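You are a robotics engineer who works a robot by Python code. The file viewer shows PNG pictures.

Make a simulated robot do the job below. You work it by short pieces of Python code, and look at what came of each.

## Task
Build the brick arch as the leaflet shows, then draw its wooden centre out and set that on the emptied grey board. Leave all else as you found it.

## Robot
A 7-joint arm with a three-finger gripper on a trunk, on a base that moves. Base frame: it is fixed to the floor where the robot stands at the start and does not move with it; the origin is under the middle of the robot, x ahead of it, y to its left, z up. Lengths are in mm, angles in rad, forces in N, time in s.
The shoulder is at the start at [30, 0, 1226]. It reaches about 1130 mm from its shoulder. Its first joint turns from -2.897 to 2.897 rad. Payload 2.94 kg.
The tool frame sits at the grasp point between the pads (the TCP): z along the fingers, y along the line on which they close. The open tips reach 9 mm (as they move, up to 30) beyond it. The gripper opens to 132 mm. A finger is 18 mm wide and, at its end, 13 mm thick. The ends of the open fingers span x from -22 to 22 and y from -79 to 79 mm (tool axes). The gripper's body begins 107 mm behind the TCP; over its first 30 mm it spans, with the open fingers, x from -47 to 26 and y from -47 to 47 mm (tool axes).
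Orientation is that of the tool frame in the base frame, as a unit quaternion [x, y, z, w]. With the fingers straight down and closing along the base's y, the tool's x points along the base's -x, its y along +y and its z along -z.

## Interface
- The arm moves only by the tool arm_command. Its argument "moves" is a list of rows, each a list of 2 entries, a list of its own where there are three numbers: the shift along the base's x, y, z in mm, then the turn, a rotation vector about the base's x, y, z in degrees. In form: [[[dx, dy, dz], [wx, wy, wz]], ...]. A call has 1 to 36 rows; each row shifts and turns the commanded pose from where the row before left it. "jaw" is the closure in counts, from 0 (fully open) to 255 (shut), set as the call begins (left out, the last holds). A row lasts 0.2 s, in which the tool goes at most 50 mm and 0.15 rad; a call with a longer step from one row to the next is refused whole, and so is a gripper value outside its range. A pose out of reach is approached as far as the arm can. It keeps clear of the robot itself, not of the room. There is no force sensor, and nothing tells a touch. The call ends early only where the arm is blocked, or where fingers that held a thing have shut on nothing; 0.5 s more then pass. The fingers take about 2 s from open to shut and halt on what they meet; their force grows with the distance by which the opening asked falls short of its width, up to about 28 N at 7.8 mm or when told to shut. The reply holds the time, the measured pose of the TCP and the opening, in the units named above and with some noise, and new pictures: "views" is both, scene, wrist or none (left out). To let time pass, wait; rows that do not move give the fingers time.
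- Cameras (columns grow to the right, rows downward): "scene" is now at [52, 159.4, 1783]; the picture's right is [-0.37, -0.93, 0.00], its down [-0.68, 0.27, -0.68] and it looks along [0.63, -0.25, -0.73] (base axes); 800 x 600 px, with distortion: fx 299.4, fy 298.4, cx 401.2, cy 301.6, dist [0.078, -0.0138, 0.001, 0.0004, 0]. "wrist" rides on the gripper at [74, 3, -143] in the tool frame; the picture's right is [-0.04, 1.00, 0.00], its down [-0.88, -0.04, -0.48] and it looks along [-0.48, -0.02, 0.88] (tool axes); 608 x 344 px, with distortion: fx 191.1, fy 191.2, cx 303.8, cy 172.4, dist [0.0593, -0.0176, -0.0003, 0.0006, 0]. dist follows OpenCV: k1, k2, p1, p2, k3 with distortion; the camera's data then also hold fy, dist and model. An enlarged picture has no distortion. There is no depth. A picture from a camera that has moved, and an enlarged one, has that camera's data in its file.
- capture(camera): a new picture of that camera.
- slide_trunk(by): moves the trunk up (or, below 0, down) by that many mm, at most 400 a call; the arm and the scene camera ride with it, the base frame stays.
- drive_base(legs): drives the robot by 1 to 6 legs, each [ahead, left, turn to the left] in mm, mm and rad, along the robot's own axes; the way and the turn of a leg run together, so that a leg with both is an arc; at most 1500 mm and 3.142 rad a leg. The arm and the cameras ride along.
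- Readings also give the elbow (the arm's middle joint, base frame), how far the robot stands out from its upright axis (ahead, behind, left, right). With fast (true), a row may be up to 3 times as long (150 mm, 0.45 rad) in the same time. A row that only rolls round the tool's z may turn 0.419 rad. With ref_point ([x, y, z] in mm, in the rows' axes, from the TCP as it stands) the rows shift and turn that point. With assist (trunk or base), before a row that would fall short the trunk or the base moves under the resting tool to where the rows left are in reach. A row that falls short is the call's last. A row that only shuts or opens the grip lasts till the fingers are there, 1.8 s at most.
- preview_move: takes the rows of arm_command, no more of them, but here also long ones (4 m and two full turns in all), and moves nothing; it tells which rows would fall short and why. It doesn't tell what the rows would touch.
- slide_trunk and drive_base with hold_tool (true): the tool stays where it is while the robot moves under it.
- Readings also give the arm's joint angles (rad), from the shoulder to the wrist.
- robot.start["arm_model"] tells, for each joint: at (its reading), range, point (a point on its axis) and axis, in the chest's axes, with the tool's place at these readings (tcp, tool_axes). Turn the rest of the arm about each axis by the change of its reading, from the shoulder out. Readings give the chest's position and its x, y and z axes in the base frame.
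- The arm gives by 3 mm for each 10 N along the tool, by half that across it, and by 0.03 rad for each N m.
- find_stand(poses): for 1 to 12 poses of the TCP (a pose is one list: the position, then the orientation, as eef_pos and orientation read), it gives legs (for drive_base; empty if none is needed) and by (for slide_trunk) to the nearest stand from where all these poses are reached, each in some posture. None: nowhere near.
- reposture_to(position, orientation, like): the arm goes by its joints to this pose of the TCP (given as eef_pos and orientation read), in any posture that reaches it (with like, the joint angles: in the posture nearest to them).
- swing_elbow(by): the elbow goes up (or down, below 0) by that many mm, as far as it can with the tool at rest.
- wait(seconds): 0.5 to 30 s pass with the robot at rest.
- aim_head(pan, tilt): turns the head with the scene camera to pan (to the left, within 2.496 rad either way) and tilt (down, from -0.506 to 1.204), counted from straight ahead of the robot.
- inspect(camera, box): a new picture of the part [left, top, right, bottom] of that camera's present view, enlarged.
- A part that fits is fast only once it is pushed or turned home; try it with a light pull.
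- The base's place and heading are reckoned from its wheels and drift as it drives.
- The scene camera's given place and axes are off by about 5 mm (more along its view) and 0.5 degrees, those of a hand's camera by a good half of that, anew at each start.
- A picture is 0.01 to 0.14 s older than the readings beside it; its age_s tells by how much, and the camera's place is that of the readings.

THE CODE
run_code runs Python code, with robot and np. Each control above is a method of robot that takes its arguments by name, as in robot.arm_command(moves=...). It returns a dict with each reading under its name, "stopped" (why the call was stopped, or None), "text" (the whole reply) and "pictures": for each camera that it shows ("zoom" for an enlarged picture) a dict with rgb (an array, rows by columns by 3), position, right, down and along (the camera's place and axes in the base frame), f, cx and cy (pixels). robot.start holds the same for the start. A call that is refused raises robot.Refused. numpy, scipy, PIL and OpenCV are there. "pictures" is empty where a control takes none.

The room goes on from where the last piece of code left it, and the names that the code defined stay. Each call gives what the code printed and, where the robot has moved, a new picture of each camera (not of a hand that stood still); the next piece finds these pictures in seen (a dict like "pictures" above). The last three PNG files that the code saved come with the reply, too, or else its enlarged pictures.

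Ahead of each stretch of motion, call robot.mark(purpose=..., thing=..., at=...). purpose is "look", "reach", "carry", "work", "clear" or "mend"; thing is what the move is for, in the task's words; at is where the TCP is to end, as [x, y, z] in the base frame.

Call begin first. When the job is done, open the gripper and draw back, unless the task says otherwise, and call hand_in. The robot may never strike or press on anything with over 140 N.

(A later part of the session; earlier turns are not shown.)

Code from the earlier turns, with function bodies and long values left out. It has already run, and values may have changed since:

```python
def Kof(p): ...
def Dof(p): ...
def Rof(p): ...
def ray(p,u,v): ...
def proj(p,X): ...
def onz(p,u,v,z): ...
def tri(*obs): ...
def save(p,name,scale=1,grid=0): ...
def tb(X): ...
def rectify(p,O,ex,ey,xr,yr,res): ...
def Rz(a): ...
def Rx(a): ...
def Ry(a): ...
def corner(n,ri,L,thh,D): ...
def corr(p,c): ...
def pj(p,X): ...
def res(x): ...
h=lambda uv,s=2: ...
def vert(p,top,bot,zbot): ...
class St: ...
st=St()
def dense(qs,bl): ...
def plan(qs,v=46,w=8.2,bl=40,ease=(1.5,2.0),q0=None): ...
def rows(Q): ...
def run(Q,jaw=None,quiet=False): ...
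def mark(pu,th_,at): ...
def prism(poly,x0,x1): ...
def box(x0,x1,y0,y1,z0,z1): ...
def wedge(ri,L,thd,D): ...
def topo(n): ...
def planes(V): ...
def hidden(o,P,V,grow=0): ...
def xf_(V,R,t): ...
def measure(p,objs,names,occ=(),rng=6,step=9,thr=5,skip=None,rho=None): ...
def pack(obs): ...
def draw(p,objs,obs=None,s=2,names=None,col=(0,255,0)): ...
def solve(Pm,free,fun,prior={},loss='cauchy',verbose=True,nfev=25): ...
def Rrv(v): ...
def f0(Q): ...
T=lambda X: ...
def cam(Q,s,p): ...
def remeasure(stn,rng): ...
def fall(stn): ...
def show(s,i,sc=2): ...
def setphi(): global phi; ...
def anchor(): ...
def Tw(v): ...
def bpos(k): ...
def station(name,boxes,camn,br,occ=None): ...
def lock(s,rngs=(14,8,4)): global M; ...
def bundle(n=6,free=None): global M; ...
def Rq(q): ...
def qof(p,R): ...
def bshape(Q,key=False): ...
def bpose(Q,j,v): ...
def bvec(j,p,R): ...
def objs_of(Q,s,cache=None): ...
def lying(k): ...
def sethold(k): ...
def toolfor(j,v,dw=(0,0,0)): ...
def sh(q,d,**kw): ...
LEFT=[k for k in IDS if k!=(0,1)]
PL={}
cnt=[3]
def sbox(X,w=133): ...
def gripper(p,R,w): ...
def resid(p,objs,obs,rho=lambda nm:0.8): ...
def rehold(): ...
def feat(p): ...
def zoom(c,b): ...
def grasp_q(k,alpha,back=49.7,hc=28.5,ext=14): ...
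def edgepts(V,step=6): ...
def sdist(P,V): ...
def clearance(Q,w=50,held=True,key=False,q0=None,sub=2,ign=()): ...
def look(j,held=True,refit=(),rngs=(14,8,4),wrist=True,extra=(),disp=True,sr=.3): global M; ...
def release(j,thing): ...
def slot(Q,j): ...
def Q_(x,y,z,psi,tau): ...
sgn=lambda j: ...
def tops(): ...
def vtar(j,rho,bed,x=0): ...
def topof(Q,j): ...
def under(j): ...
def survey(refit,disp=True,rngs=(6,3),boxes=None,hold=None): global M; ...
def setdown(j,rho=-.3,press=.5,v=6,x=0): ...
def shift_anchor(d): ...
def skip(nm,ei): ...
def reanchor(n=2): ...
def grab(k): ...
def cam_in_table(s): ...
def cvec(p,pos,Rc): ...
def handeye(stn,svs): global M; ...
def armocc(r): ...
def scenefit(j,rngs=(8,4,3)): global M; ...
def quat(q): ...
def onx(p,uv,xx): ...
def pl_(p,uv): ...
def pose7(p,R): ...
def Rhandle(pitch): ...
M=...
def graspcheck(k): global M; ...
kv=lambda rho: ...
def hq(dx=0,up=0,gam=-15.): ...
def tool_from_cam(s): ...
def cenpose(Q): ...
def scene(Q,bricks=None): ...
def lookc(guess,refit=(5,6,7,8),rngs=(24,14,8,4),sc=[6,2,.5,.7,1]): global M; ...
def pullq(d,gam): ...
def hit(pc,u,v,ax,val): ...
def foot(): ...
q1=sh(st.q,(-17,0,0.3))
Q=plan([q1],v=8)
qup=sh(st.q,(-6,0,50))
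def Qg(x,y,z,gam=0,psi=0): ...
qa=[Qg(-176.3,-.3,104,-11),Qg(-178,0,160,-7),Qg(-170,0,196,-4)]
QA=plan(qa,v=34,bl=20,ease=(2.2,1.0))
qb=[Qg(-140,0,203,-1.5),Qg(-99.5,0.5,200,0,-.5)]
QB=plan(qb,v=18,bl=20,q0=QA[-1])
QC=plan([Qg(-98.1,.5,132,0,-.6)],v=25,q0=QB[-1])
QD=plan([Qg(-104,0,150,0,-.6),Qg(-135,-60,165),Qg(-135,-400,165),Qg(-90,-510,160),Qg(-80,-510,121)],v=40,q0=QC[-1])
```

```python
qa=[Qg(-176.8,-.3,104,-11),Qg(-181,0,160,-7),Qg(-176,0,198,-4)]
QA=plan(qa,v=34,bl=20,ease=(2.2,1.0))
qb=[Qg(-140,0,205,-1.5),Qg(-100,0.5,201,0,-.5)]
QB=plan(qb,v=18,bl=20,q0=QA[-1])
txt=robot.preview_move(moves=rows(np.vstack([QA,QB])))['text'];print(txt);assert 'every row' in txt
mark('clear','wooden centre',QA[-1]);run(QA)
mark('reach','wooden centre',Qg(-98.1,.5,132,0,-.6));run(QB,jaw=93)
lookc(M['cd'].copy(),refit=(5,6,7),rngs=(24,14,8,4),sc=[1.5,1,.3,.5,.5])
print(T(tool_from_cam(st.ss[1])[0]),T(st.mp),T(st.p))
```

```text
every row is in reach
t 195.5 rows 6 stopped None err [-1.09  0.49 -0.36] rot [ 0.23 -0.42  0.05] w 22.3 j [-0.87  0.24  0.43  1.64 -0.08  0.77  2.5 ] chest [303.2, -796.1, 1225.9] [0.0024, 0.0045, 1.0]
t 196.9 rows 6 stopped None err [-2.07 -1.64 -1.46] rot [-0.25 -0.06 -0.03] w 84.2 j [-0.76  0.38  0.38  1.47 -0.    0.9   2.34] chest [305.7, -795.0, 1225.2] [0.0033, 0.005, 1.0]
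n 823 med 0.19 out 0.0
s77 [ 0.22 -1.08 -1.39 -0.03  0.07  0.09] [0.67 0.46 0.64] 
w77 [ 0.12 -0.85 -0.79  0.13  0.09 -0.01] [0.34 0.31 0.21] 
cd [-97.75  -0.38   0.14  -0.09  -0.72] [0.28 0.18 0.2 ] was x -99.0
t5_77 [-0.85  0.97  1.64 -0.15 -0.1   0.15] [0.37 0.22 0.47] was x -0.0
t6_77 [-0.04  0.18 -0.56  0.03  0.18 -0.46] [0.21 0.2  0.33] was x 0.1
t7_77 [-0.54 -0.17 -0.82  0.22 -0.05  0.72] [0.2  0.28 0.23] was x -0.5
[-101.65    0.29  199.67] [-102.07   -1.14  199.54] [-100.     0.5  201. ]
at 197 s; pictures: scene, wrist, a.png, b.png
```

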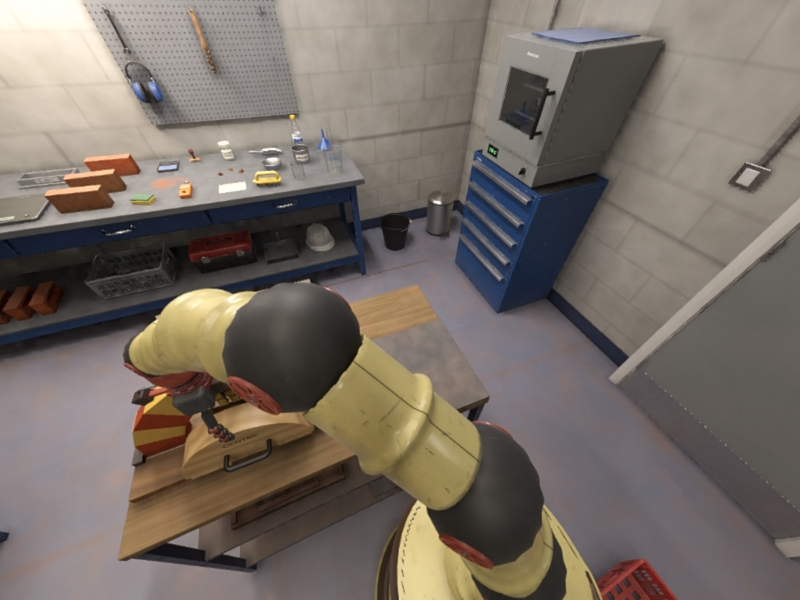

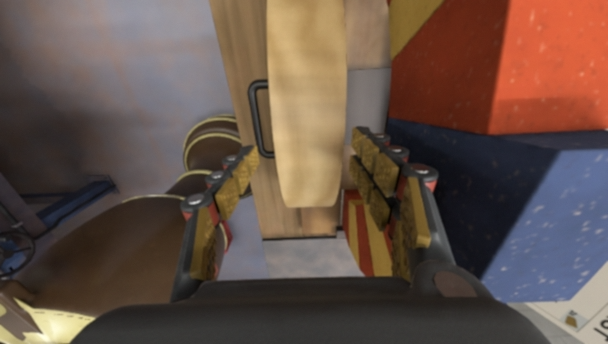

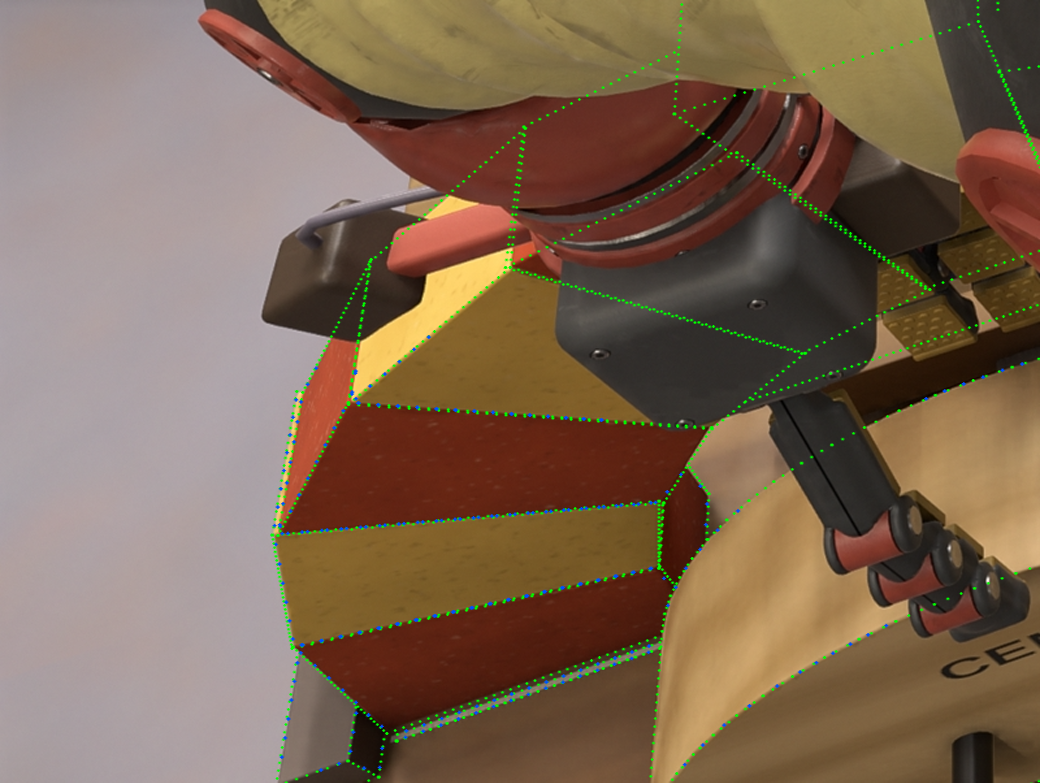

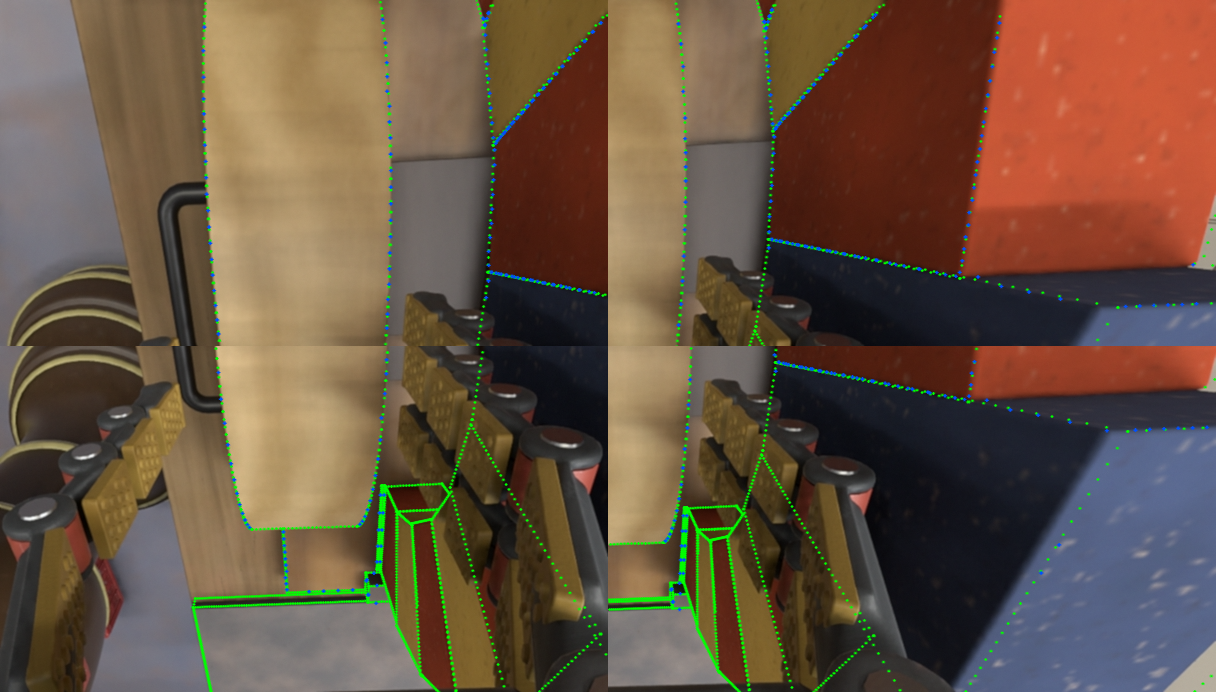

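```python
qg=Qg(-96,-.3,135,0,-.7)
QC=plan([Qg(-96,-.3,188,0,-.7),qg],v=20,bl=8)
print(np.array([T(q[:3]) for q in QC]))
clearance(QC,84,held=False,ign=('handle',));clearance(QC,84,held=False,ign=('handle','cen'))
mark('reach','wooden centre',qg);run(QC)
e=T(st.mp)[0]+0.4-(M['cd'][0]+.9);print('offset',e)
assert abs(e)<3
run([st.q],jaw=255)
lookc(M['cd'].copy(),refit=(5,6,7),rngs=(24,14,8,4),sc=[1.5,1,.3,.7,.5])
print(T(tool_from_cam(st.ss[1])[0]),T(st.mp),T(st.p))
```

```text
[[-97.86   0.07 194.05]
 [-96.    -0.3  174.79]
 [-96.    -0.3  155.36]
 [-96.    -0.3  140.55]
 [-96.    -0.3  135.  ]]
6 cen | 6 cen | 6 cen | 6 cen | 6 cen
10 5 | 8 5 | 8 5 | 8 5 | 8 5
t 198.3 rows 5 stopped None err [-3.89 -1.15 -0.16] rot [-0.18 -0.15  0.17] w 84.2 j [-0.76  0.45  0.42  1.46 -0.01  0.8   2.34] chest [305.7, -794.9, 1225.2] [0.0033, 0.0051, 1.0]
offset -2.6394768871843013
t 199.8 rows 1 stopped None err [-3.07 -0.59 -0.36] rot [ 0.07 -0.09  0.08] w 70.0 j [-0.76  0.45  0.42  1.46 -0.    0.8   2.34] chest [305.9, -795.0, 1225.3] [0.0035, 0.005, 1.0]
n 623 med 0.19 out 0.0
s78 [-0.12 -0.99 -1.44 -0.03  0.07  0.08] [0.73 0.53 0.65] 
w78 [ 0.64 -0.35 -0.56  0.09  0.06  0.02] [0.33 0.36 0.25] 
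cd [-97.79  -0.56   0.16  -0.12  -0.78] [0.34 0.21 0.25] was x -97.8
t5_78 [-1.26  0.8   1.94 -0.13  0.    0.23] [0.44 0.29 0.55] was x -0.0
t6_78 [-0.64  0.29  0.18 -0.06 -0.1  -0.  ] [0.41 0.27 0.59] was x 0.1
t7_78 [-0.61  0.06 -1.05  0.14  0.04  0.11] [0.24 0.36 0.21] was x -0.5
[-98.23  -0.15 134.87] [-99.07  -0.89 134.64] [-96.   -0.3 135. ]
at 200 s; pictures: scene, wrist, a.png, b.png
```

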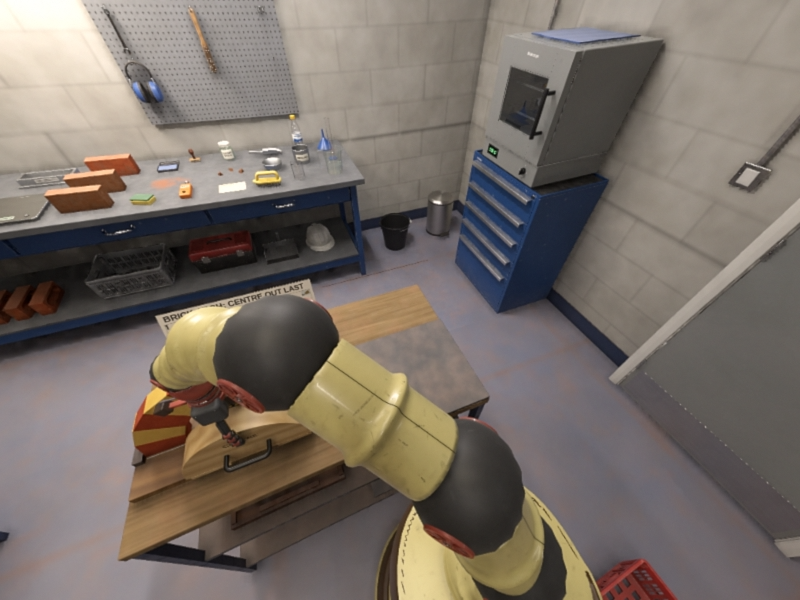

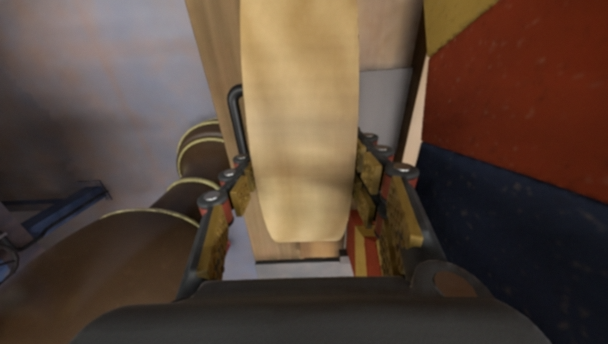

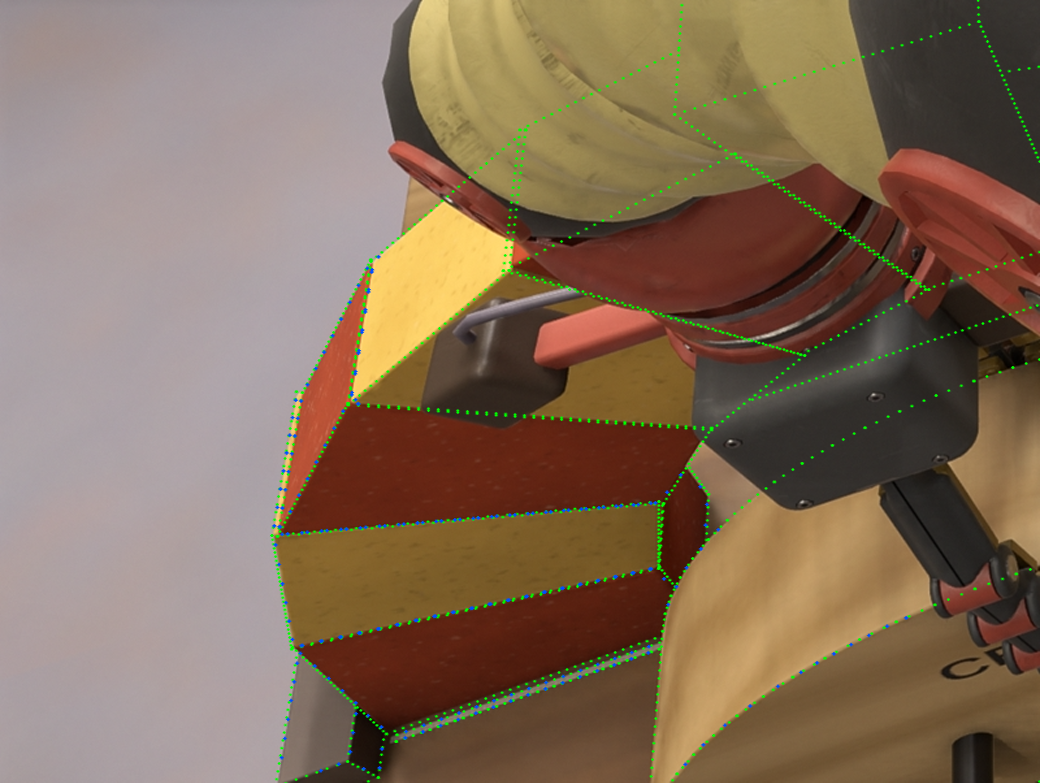

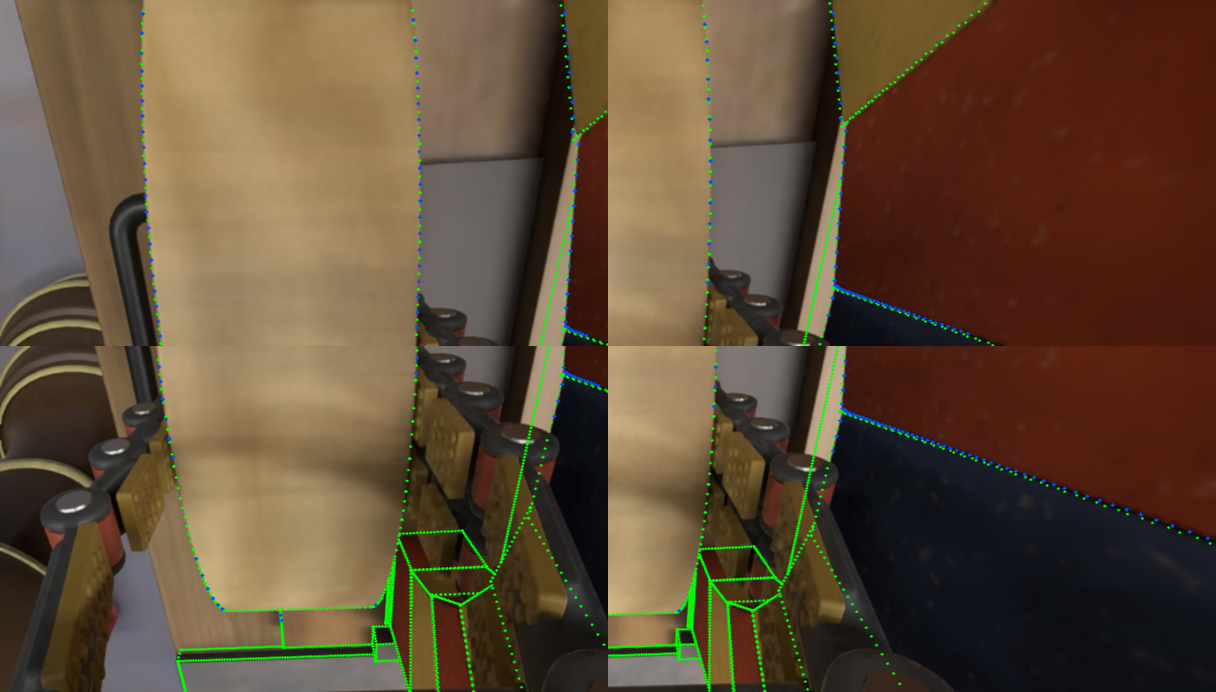

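```python
zb=M['zb']-M['O'][2];print('board z',zb)
qend=Qg(-45,-504,135+zb,0,0)
mark('carry','wooden centre',qend)
Q=plan([sh(st.q,(-4,0,26))],v=10,ease=(2,1.2));print(len(Q))
run(Q)
g=M['cd'].copy();g[0]-=4;g[2]+=23
lookc(g,refit=(5,6,7),rngs=(24,14,8,4),sc=[3,2,4,1.5,1])
print(T(tool_from_cam(st.ss[1])[0]),T(st.mp),T(st.p))
save(zoom('scene',[150,380,330,515]),'c.png',1.4)
```

```text
board z -11.226564382186666
5
t 201.2 rows 5 stopped None err [-2.64 -1.14  0.84] rot [-0.25 -0.06  0.08] w 70.0 j [-0.76  0.41  0.41  1.48 -0.01  0.83  2.35] chest [305.9, -793.9, 1226.5] [0.004, 0.0061, 1.0]
n 831 med 0.17 out 0.02
s79 [ 0.63 -0.99 -0.81 -0.04  0.02  0.09] [0.72 0.52 0.7 ] 
w79 [-1.09  0.19 -0.81  0.16  0.01  0.06] [0.3  0.35 0.26] 
cd [-101.25   -1.37   25.43   -0.19   -0.71] [0.39 0.18 0.31] was x -101.8
t5_79 [-0.75  1.37  1.57  0.   -0.06  0.09] [0.39 0.27 0.56] was x -0.0
t6_79 [ 0.32  0.63 -0.79  0.07  0.18  0.19] [0.25 0.22 0.39] was x 0.1
t7_79 [-0.55 -0.15 -0.82  0.2  -0.15  0.38] [0.26 0.31 0.46] was x -0.5
[-103.65   -0.76  162.45] [-102.64   -1.44  161.84] [-100.    -0.3  161. ]
at 201 s; pictures: scene, wrist, a.png, b.png, c.png
```

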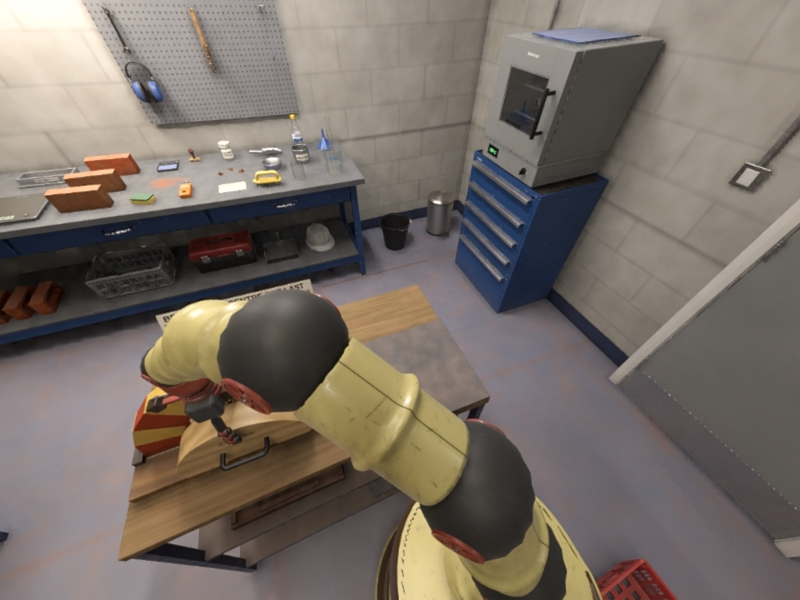

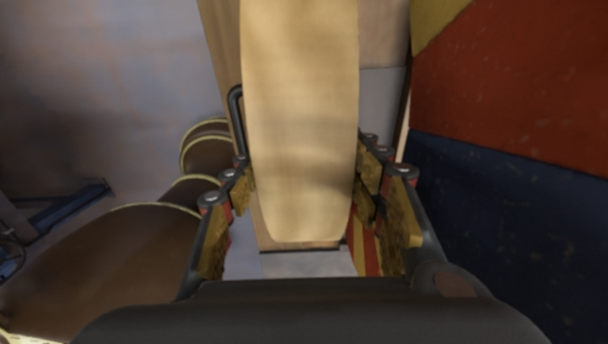

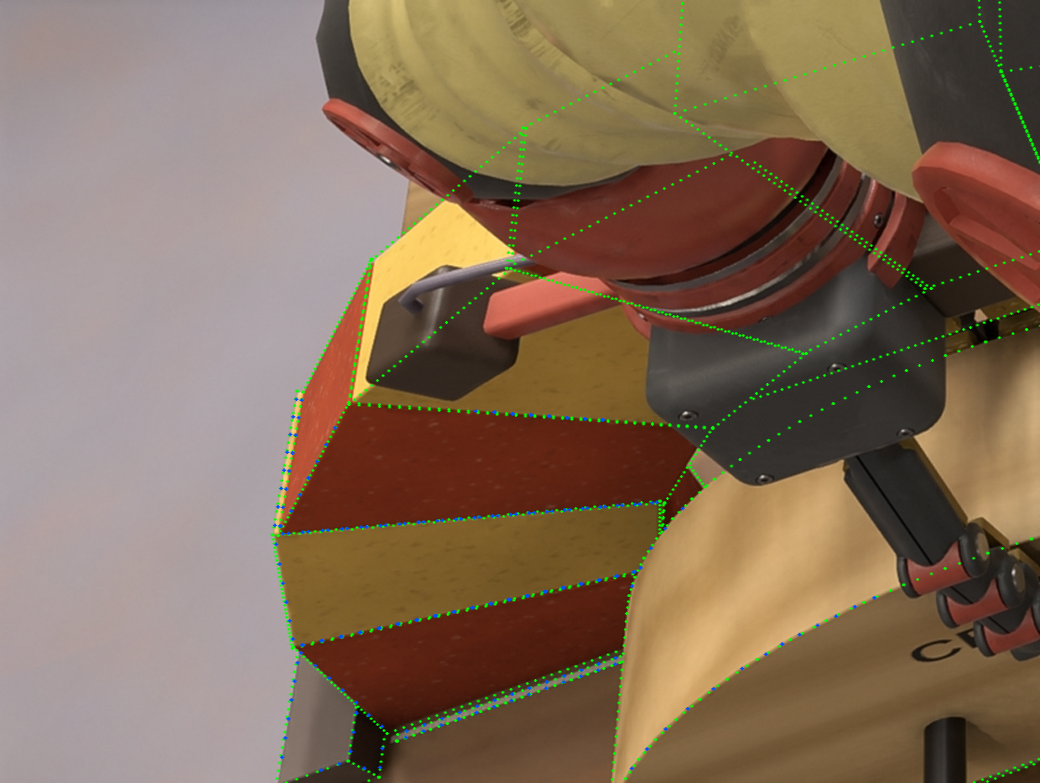

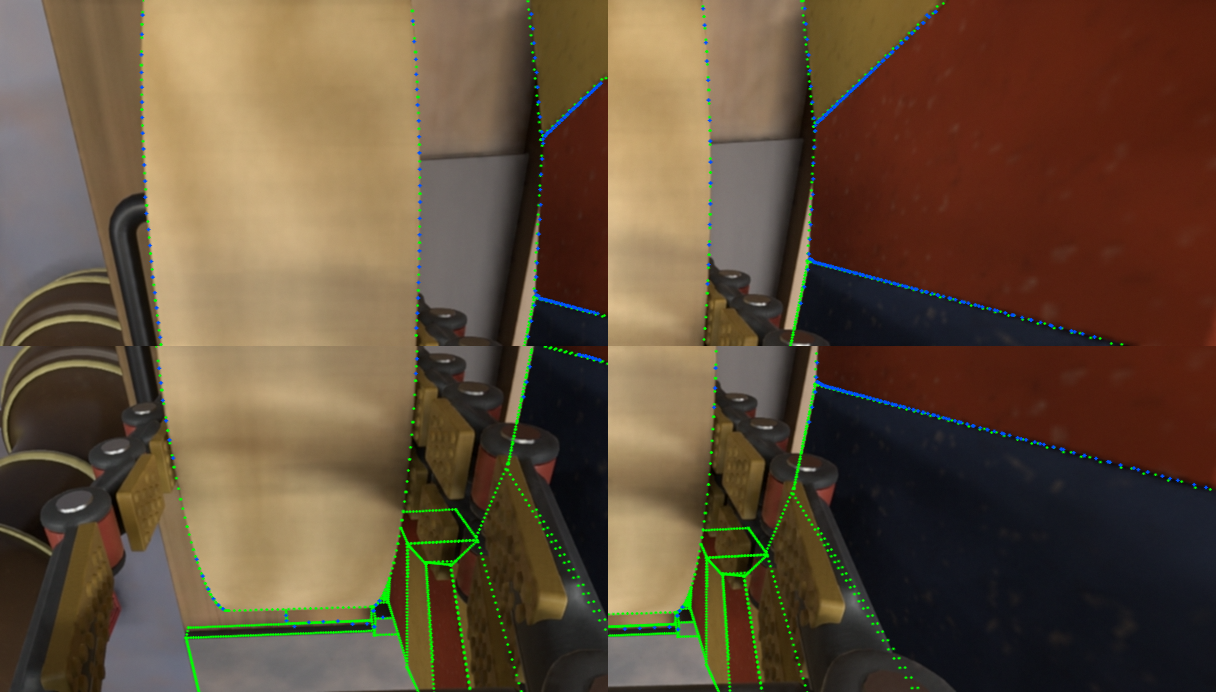

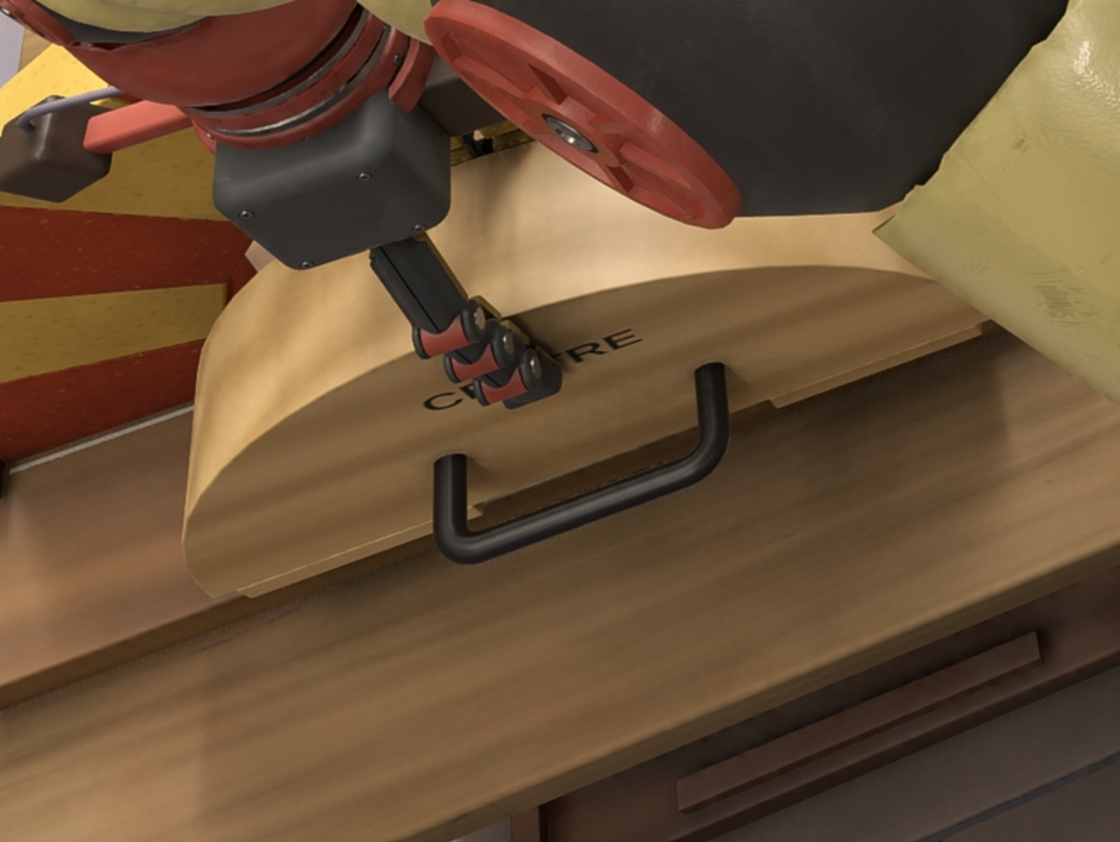

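```python
qend=Qg(-55,-505,135+zb,0,0)
Q=plan([Qg(-128,-30,172,0,-.5),Qg(-130,-440,172),Qg(-55,-505,165),sh(qend,(0,0,14))],v=40,bl=45,ease=(3,3.5))
print(np.array([T(q[:3]) for q in Q]))
clearance(Q,70,held=False,ign=('handle','cen'))
txt=robot.preview_move(moves=rows(Q))['text'];print(txt);assert 'every row' in txt
P_=np.array([T(q[:3]) for q in Q]);assert all((P_[:,0]<-100)|(P_[:,1]<-462))
mark('carry','wooden centre',qend);run(Q)
save(zoom('scene',sbox(Tw([-55,-505,40]),170)),'a.png',1.4)
print(T(st.mp))
```

```text
[[-104.85   -5.44  162.91]
 [-117.41  -19.52  167.84]
 [-126.67  -49.36  171.44]
 [-128.28  -87.11  172.  ]
 [-128.46 -124.94  172.  ]
 [-128.65 -162.76  172.  ]
 [-128.83 -200.59  172.  ]
 [-129.02 -238.42  172.  ]
 [-129.2  -276.25  172.  ]
 [-129.39 -314.07  172.  ]
 [-129.57 -351.9   172.  ]
 [-129.75 -389.73  172.  ]
 [-124.98 -427.05  171.54]
 [-106.14 -459.49  169.77]
 [ -78.27 -484.84  166.77]
 [ -58.61 -501.87  159.15]
 [ -55.   -505.    144.08]
 [ -55.   -505.    137.77]]
21 5 | 30 5 | 41 5 | 46 5 | 47 4 | 47 4 | 47 4 | 47 2 | 47 2 | 47 2 | 66 0 | 95 2 | 123 stopR | 133 stopR | 147 board | 139 board | 124 board | 118 board
every row is in reach
t 205.9 rows 18 stopped None err [-2.37 -2.37 -1.13] rot [-0.09 -0.07 -0.04] w 70.0 j [ 0.15  0.19  0.51  1.8  -0.    0.63  1.43] chest [307.6, -800.5, 1225.6] [0.0053, 0.0012, 1.0]
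[ -57.37 -507.37  136.64]
at 206 s; pictures: scene, wrist, a.png
```

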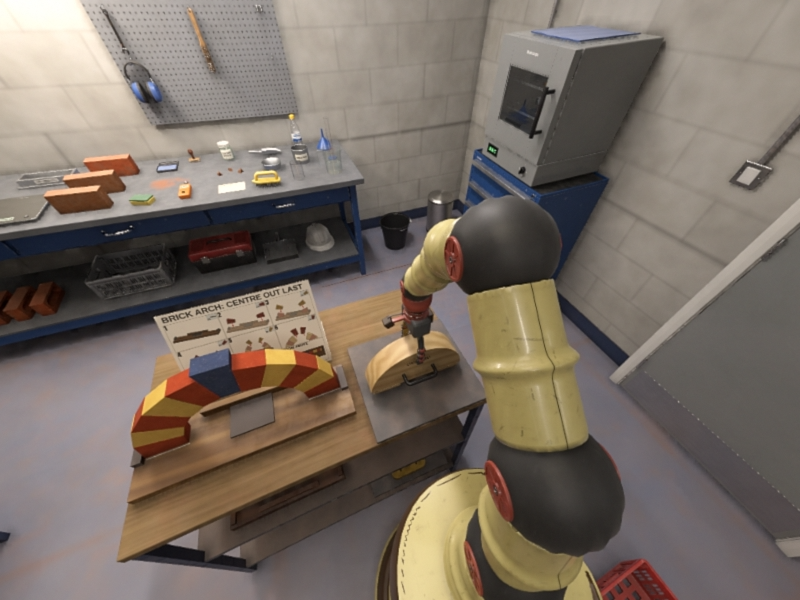

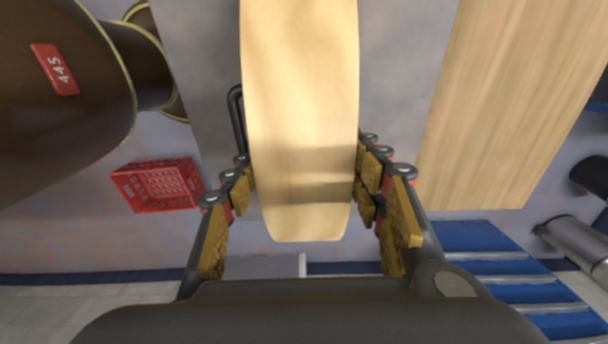

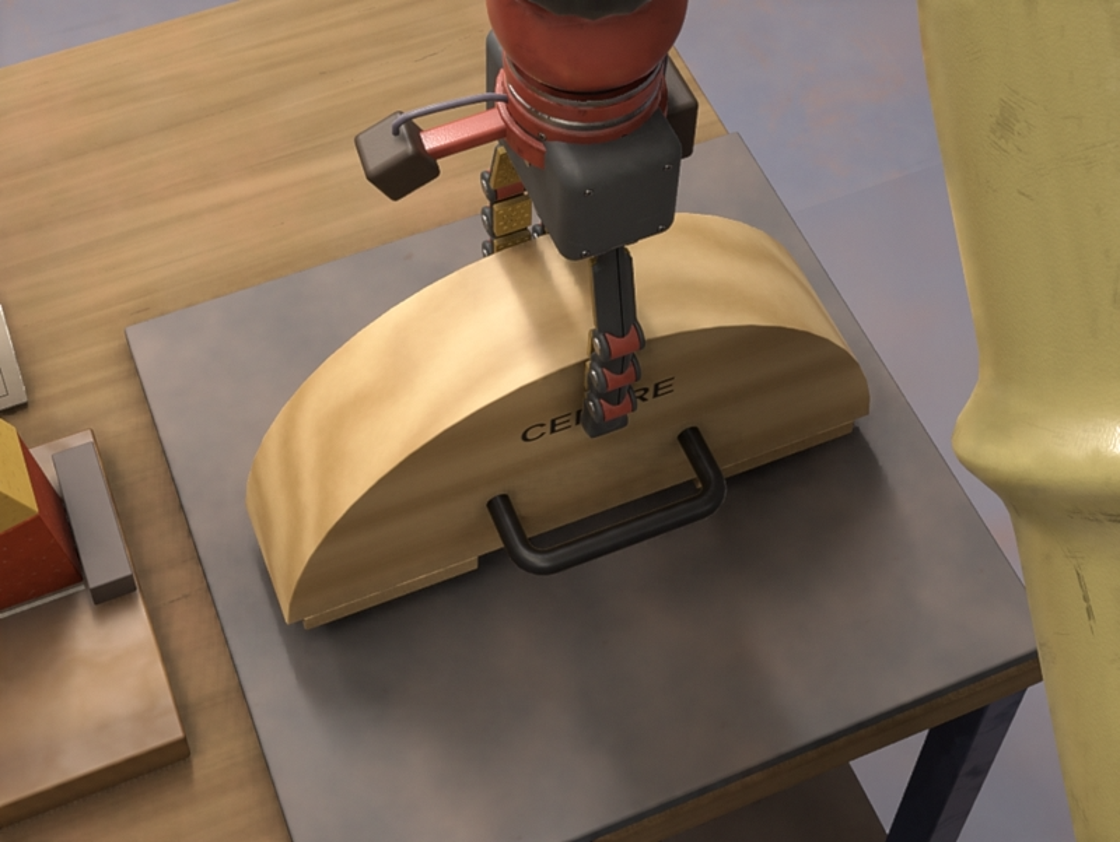

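```python
qe=sh(st.q,(0,1.5,-13.5));mark('carry','wooden centre',qe)
Q=plan([qe],v=6,ease=(1,2));run(Q)
M['cd']=np.array([-57,-505,zb,0,0.]);cnt[0]+=1;n=cnt[0];seen['scene']=robot.capture(camera='scene')['pictures']['scene']
s=station('s%d'%n,[sbox(Tw([-55,-505,40]),190),sbox(Tw([-55,-390,20])),sbox(Tw([-55,-620,20]))],'scene',LEFT,armocc(st.r));s['pl']=dict(PL)
pr={s['k']:(0,[1,1,1,.1,.1,.1]),'cd':(M['cd'].copy(),[2,2,2,.3,.5])}
for rng in (16,8,4):
    remeasure([s],rng);f=fall([s]);M,S=solve(M,[s['k'],'cd'],lambda Q:f(Q)/(rng/4),pr,verbose=rng==4,nfev=6)
print(M['cd'],S['cd'],T(st.mp))
save(s['v'][0],'a.png',1.4);save(s['v'][1],'b.png',1.2);save(s['v'][2],'c.png',1.2)
```

```text
t 207.1 rows 4 stopped None err [-2.48 -0.19 -1.03] rot [-0.09 -0.07 -0.04] w 70.0 j [ 0.14  0.21  0.52  1.8  -0.    0.6   1.43] chest [307.5, -800.4, 1225.6] [0.0051, 0.0013, 1.0]
n 401 med 0.26 out 0.07
[ -57.04 -503.11  -10.8    -0.21   -0.21] [0.63 0.28 0.76 0.1  0.07] [ -57.48 -503.69  123.24]
at 207 s; pictures: scene, wrist, a.png, b.png, c.png
```

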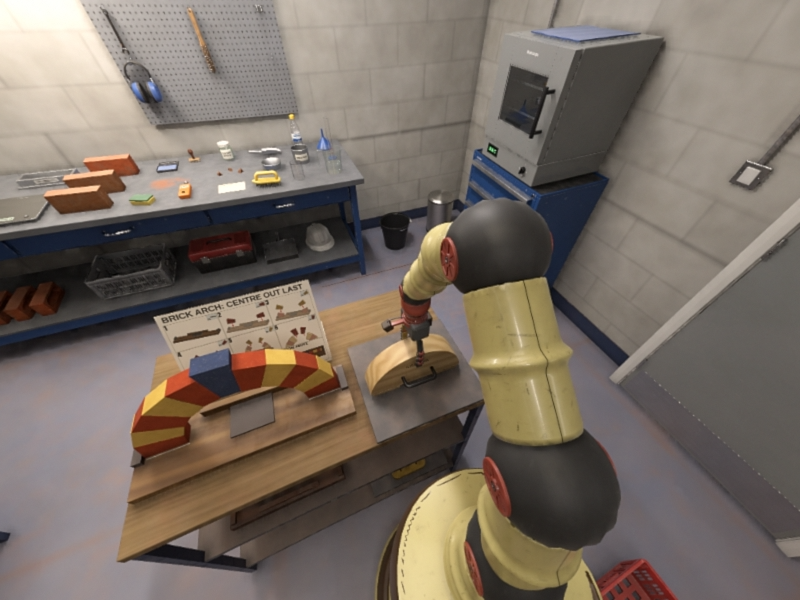

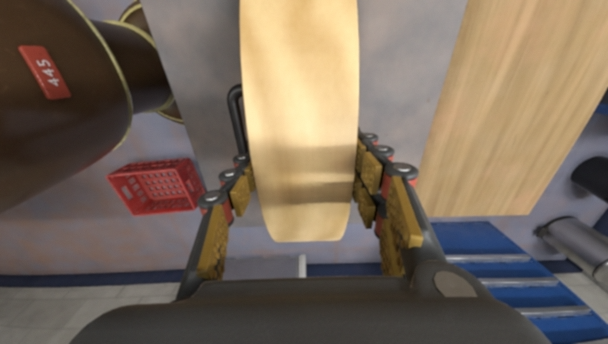

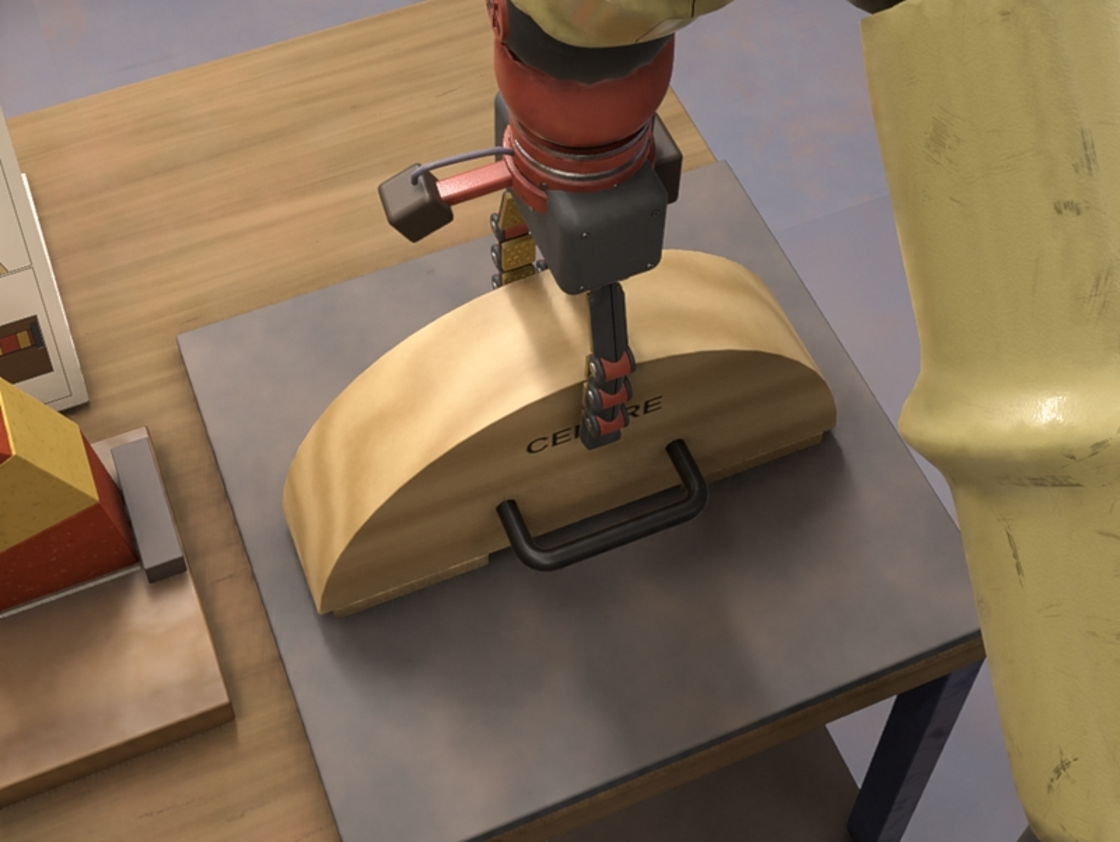

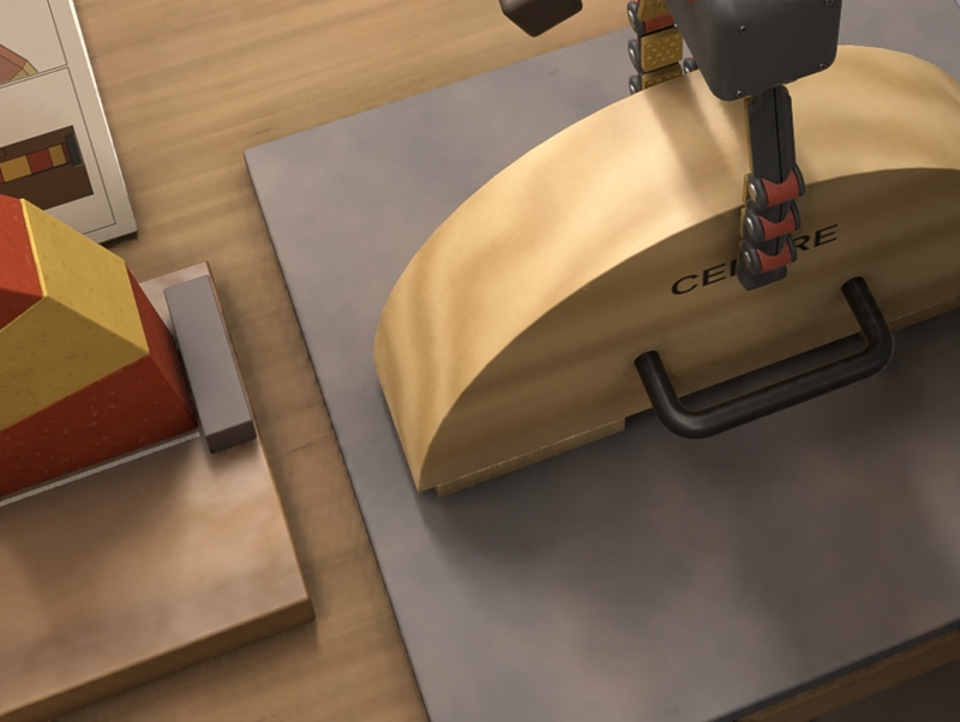

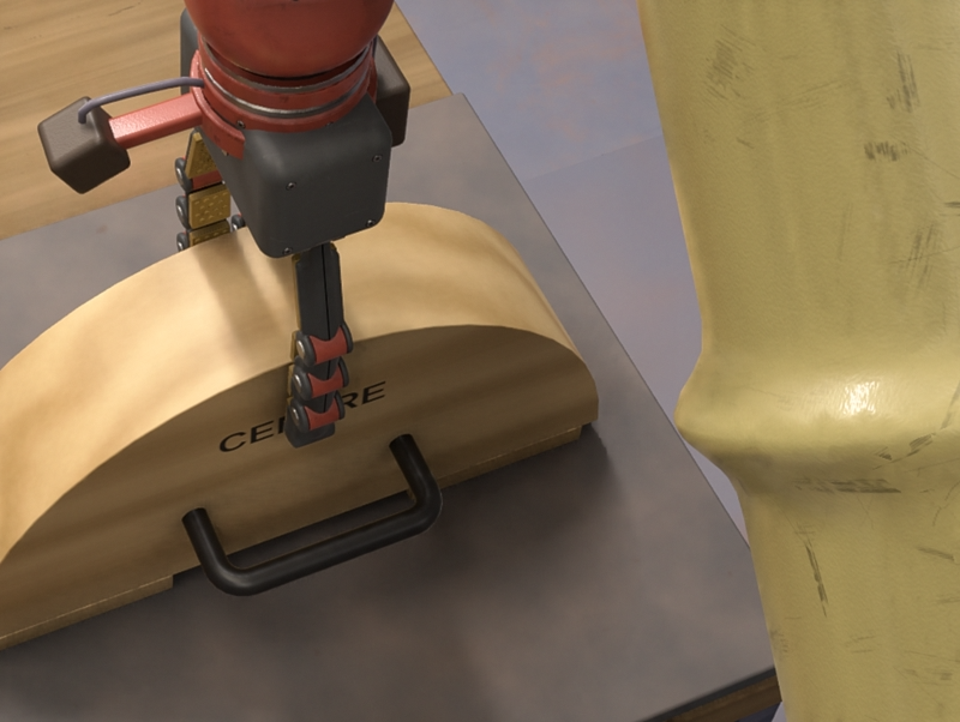

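```python
qf=sh(st.q,(-45,0,150));mark('clear','wooden centre',qf)
q1=sh(st.q,(0,0,-1.2))
r=run([q1,q1,q1,q1],jaw=70)
assert r['width']>80
Q=plan([sh(st.q,(0,0,85)),qf],v=40,bl=25,ease=(2,2))
txt=robot.preview_move(moves=rows(Q))['text'];print(txt);assert 'every row' in txt
run(Q,jaw=0)
s=survey([0,1,2,3,4,5,6,7,8,9,10])
save(zoom('scene',sbox(Tw([0,0,100]),290)),'a.png',1.6);save(zoom('scene',sbox(Tw([-55,-505,40]),230)),'b.png',1.4)
```

```text
t 208.1 rows 4 stopped None err [-1.92 -1.52 -1.23] rot [-0.25 -0.06 -0.04] w 95.6 j [ 0.14  0.21  0.52  1.79 -0.    0.6   1.43] chest [306.3, -800.2, 1226.5] [0.0041, 0.0012, 1.0]
every row is in reach
t 209.7 rows 6 stopped None err [-2.77 -1.76 -0.93] rot [-0.18 -0.15 -0.04] w 131.6 j [ 0.16 -0.04  0.4   1.9  -0.    0.88  1.42] chest [304.7, -799.1, 1226.2] [0.0031, 0.0011, 1.0]
s81 [-0.69  0.95 -1.74  0.08  0.06  0.05]
0 x -0.2 rad 0.5 bed 0.0 top -0.1 rot [-0.05  0.12 -0.42]
1 x -0.2 rad 1.0 bed -0.1 top -0.4 rot [-0.18  0.11 -0.85]
2 x 0.1 rad -1.0 bed -0.3 top -0.0 rot [-0.25 -0.1  -0.96]
3 x 0.5 rad -0.4 bed 0.0 top 0.1 rot [-0.1  -0.19 -0.1 ]
4 x -1.8 rad -0.0 bed 0.2 top 0.2 rot [-0.06 -0.16 -0.15]
5 x 1.4 rad -3.1 bed -1.7 top -0.8 rot [-0.01 -0.29 -0.02]
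6 x -0.2 rad -0.8 bed -0.1 top 0.1 rot [-0.02  0.1   0.04]
7 x -0.6 rad -1.0 bed -0.4 top -0.1 rot [ 0.26 -0.06  0.87]
8 x -0.4 rad -0.5 bed -0.6 top -0.4 rot [ 0.11 -0.05  0.17]
9 x 0.3 rad 0.8 bed -0.4 top -0.6 rot [-0.11 -0.19 -0.21]
10 x 0.6 rad 1.3 bed -0.0 top -0.4 rot [-0.05  0.02  0.35]
at 210 s; pictures: scene, wrist, c.png, a.png, b.png
```

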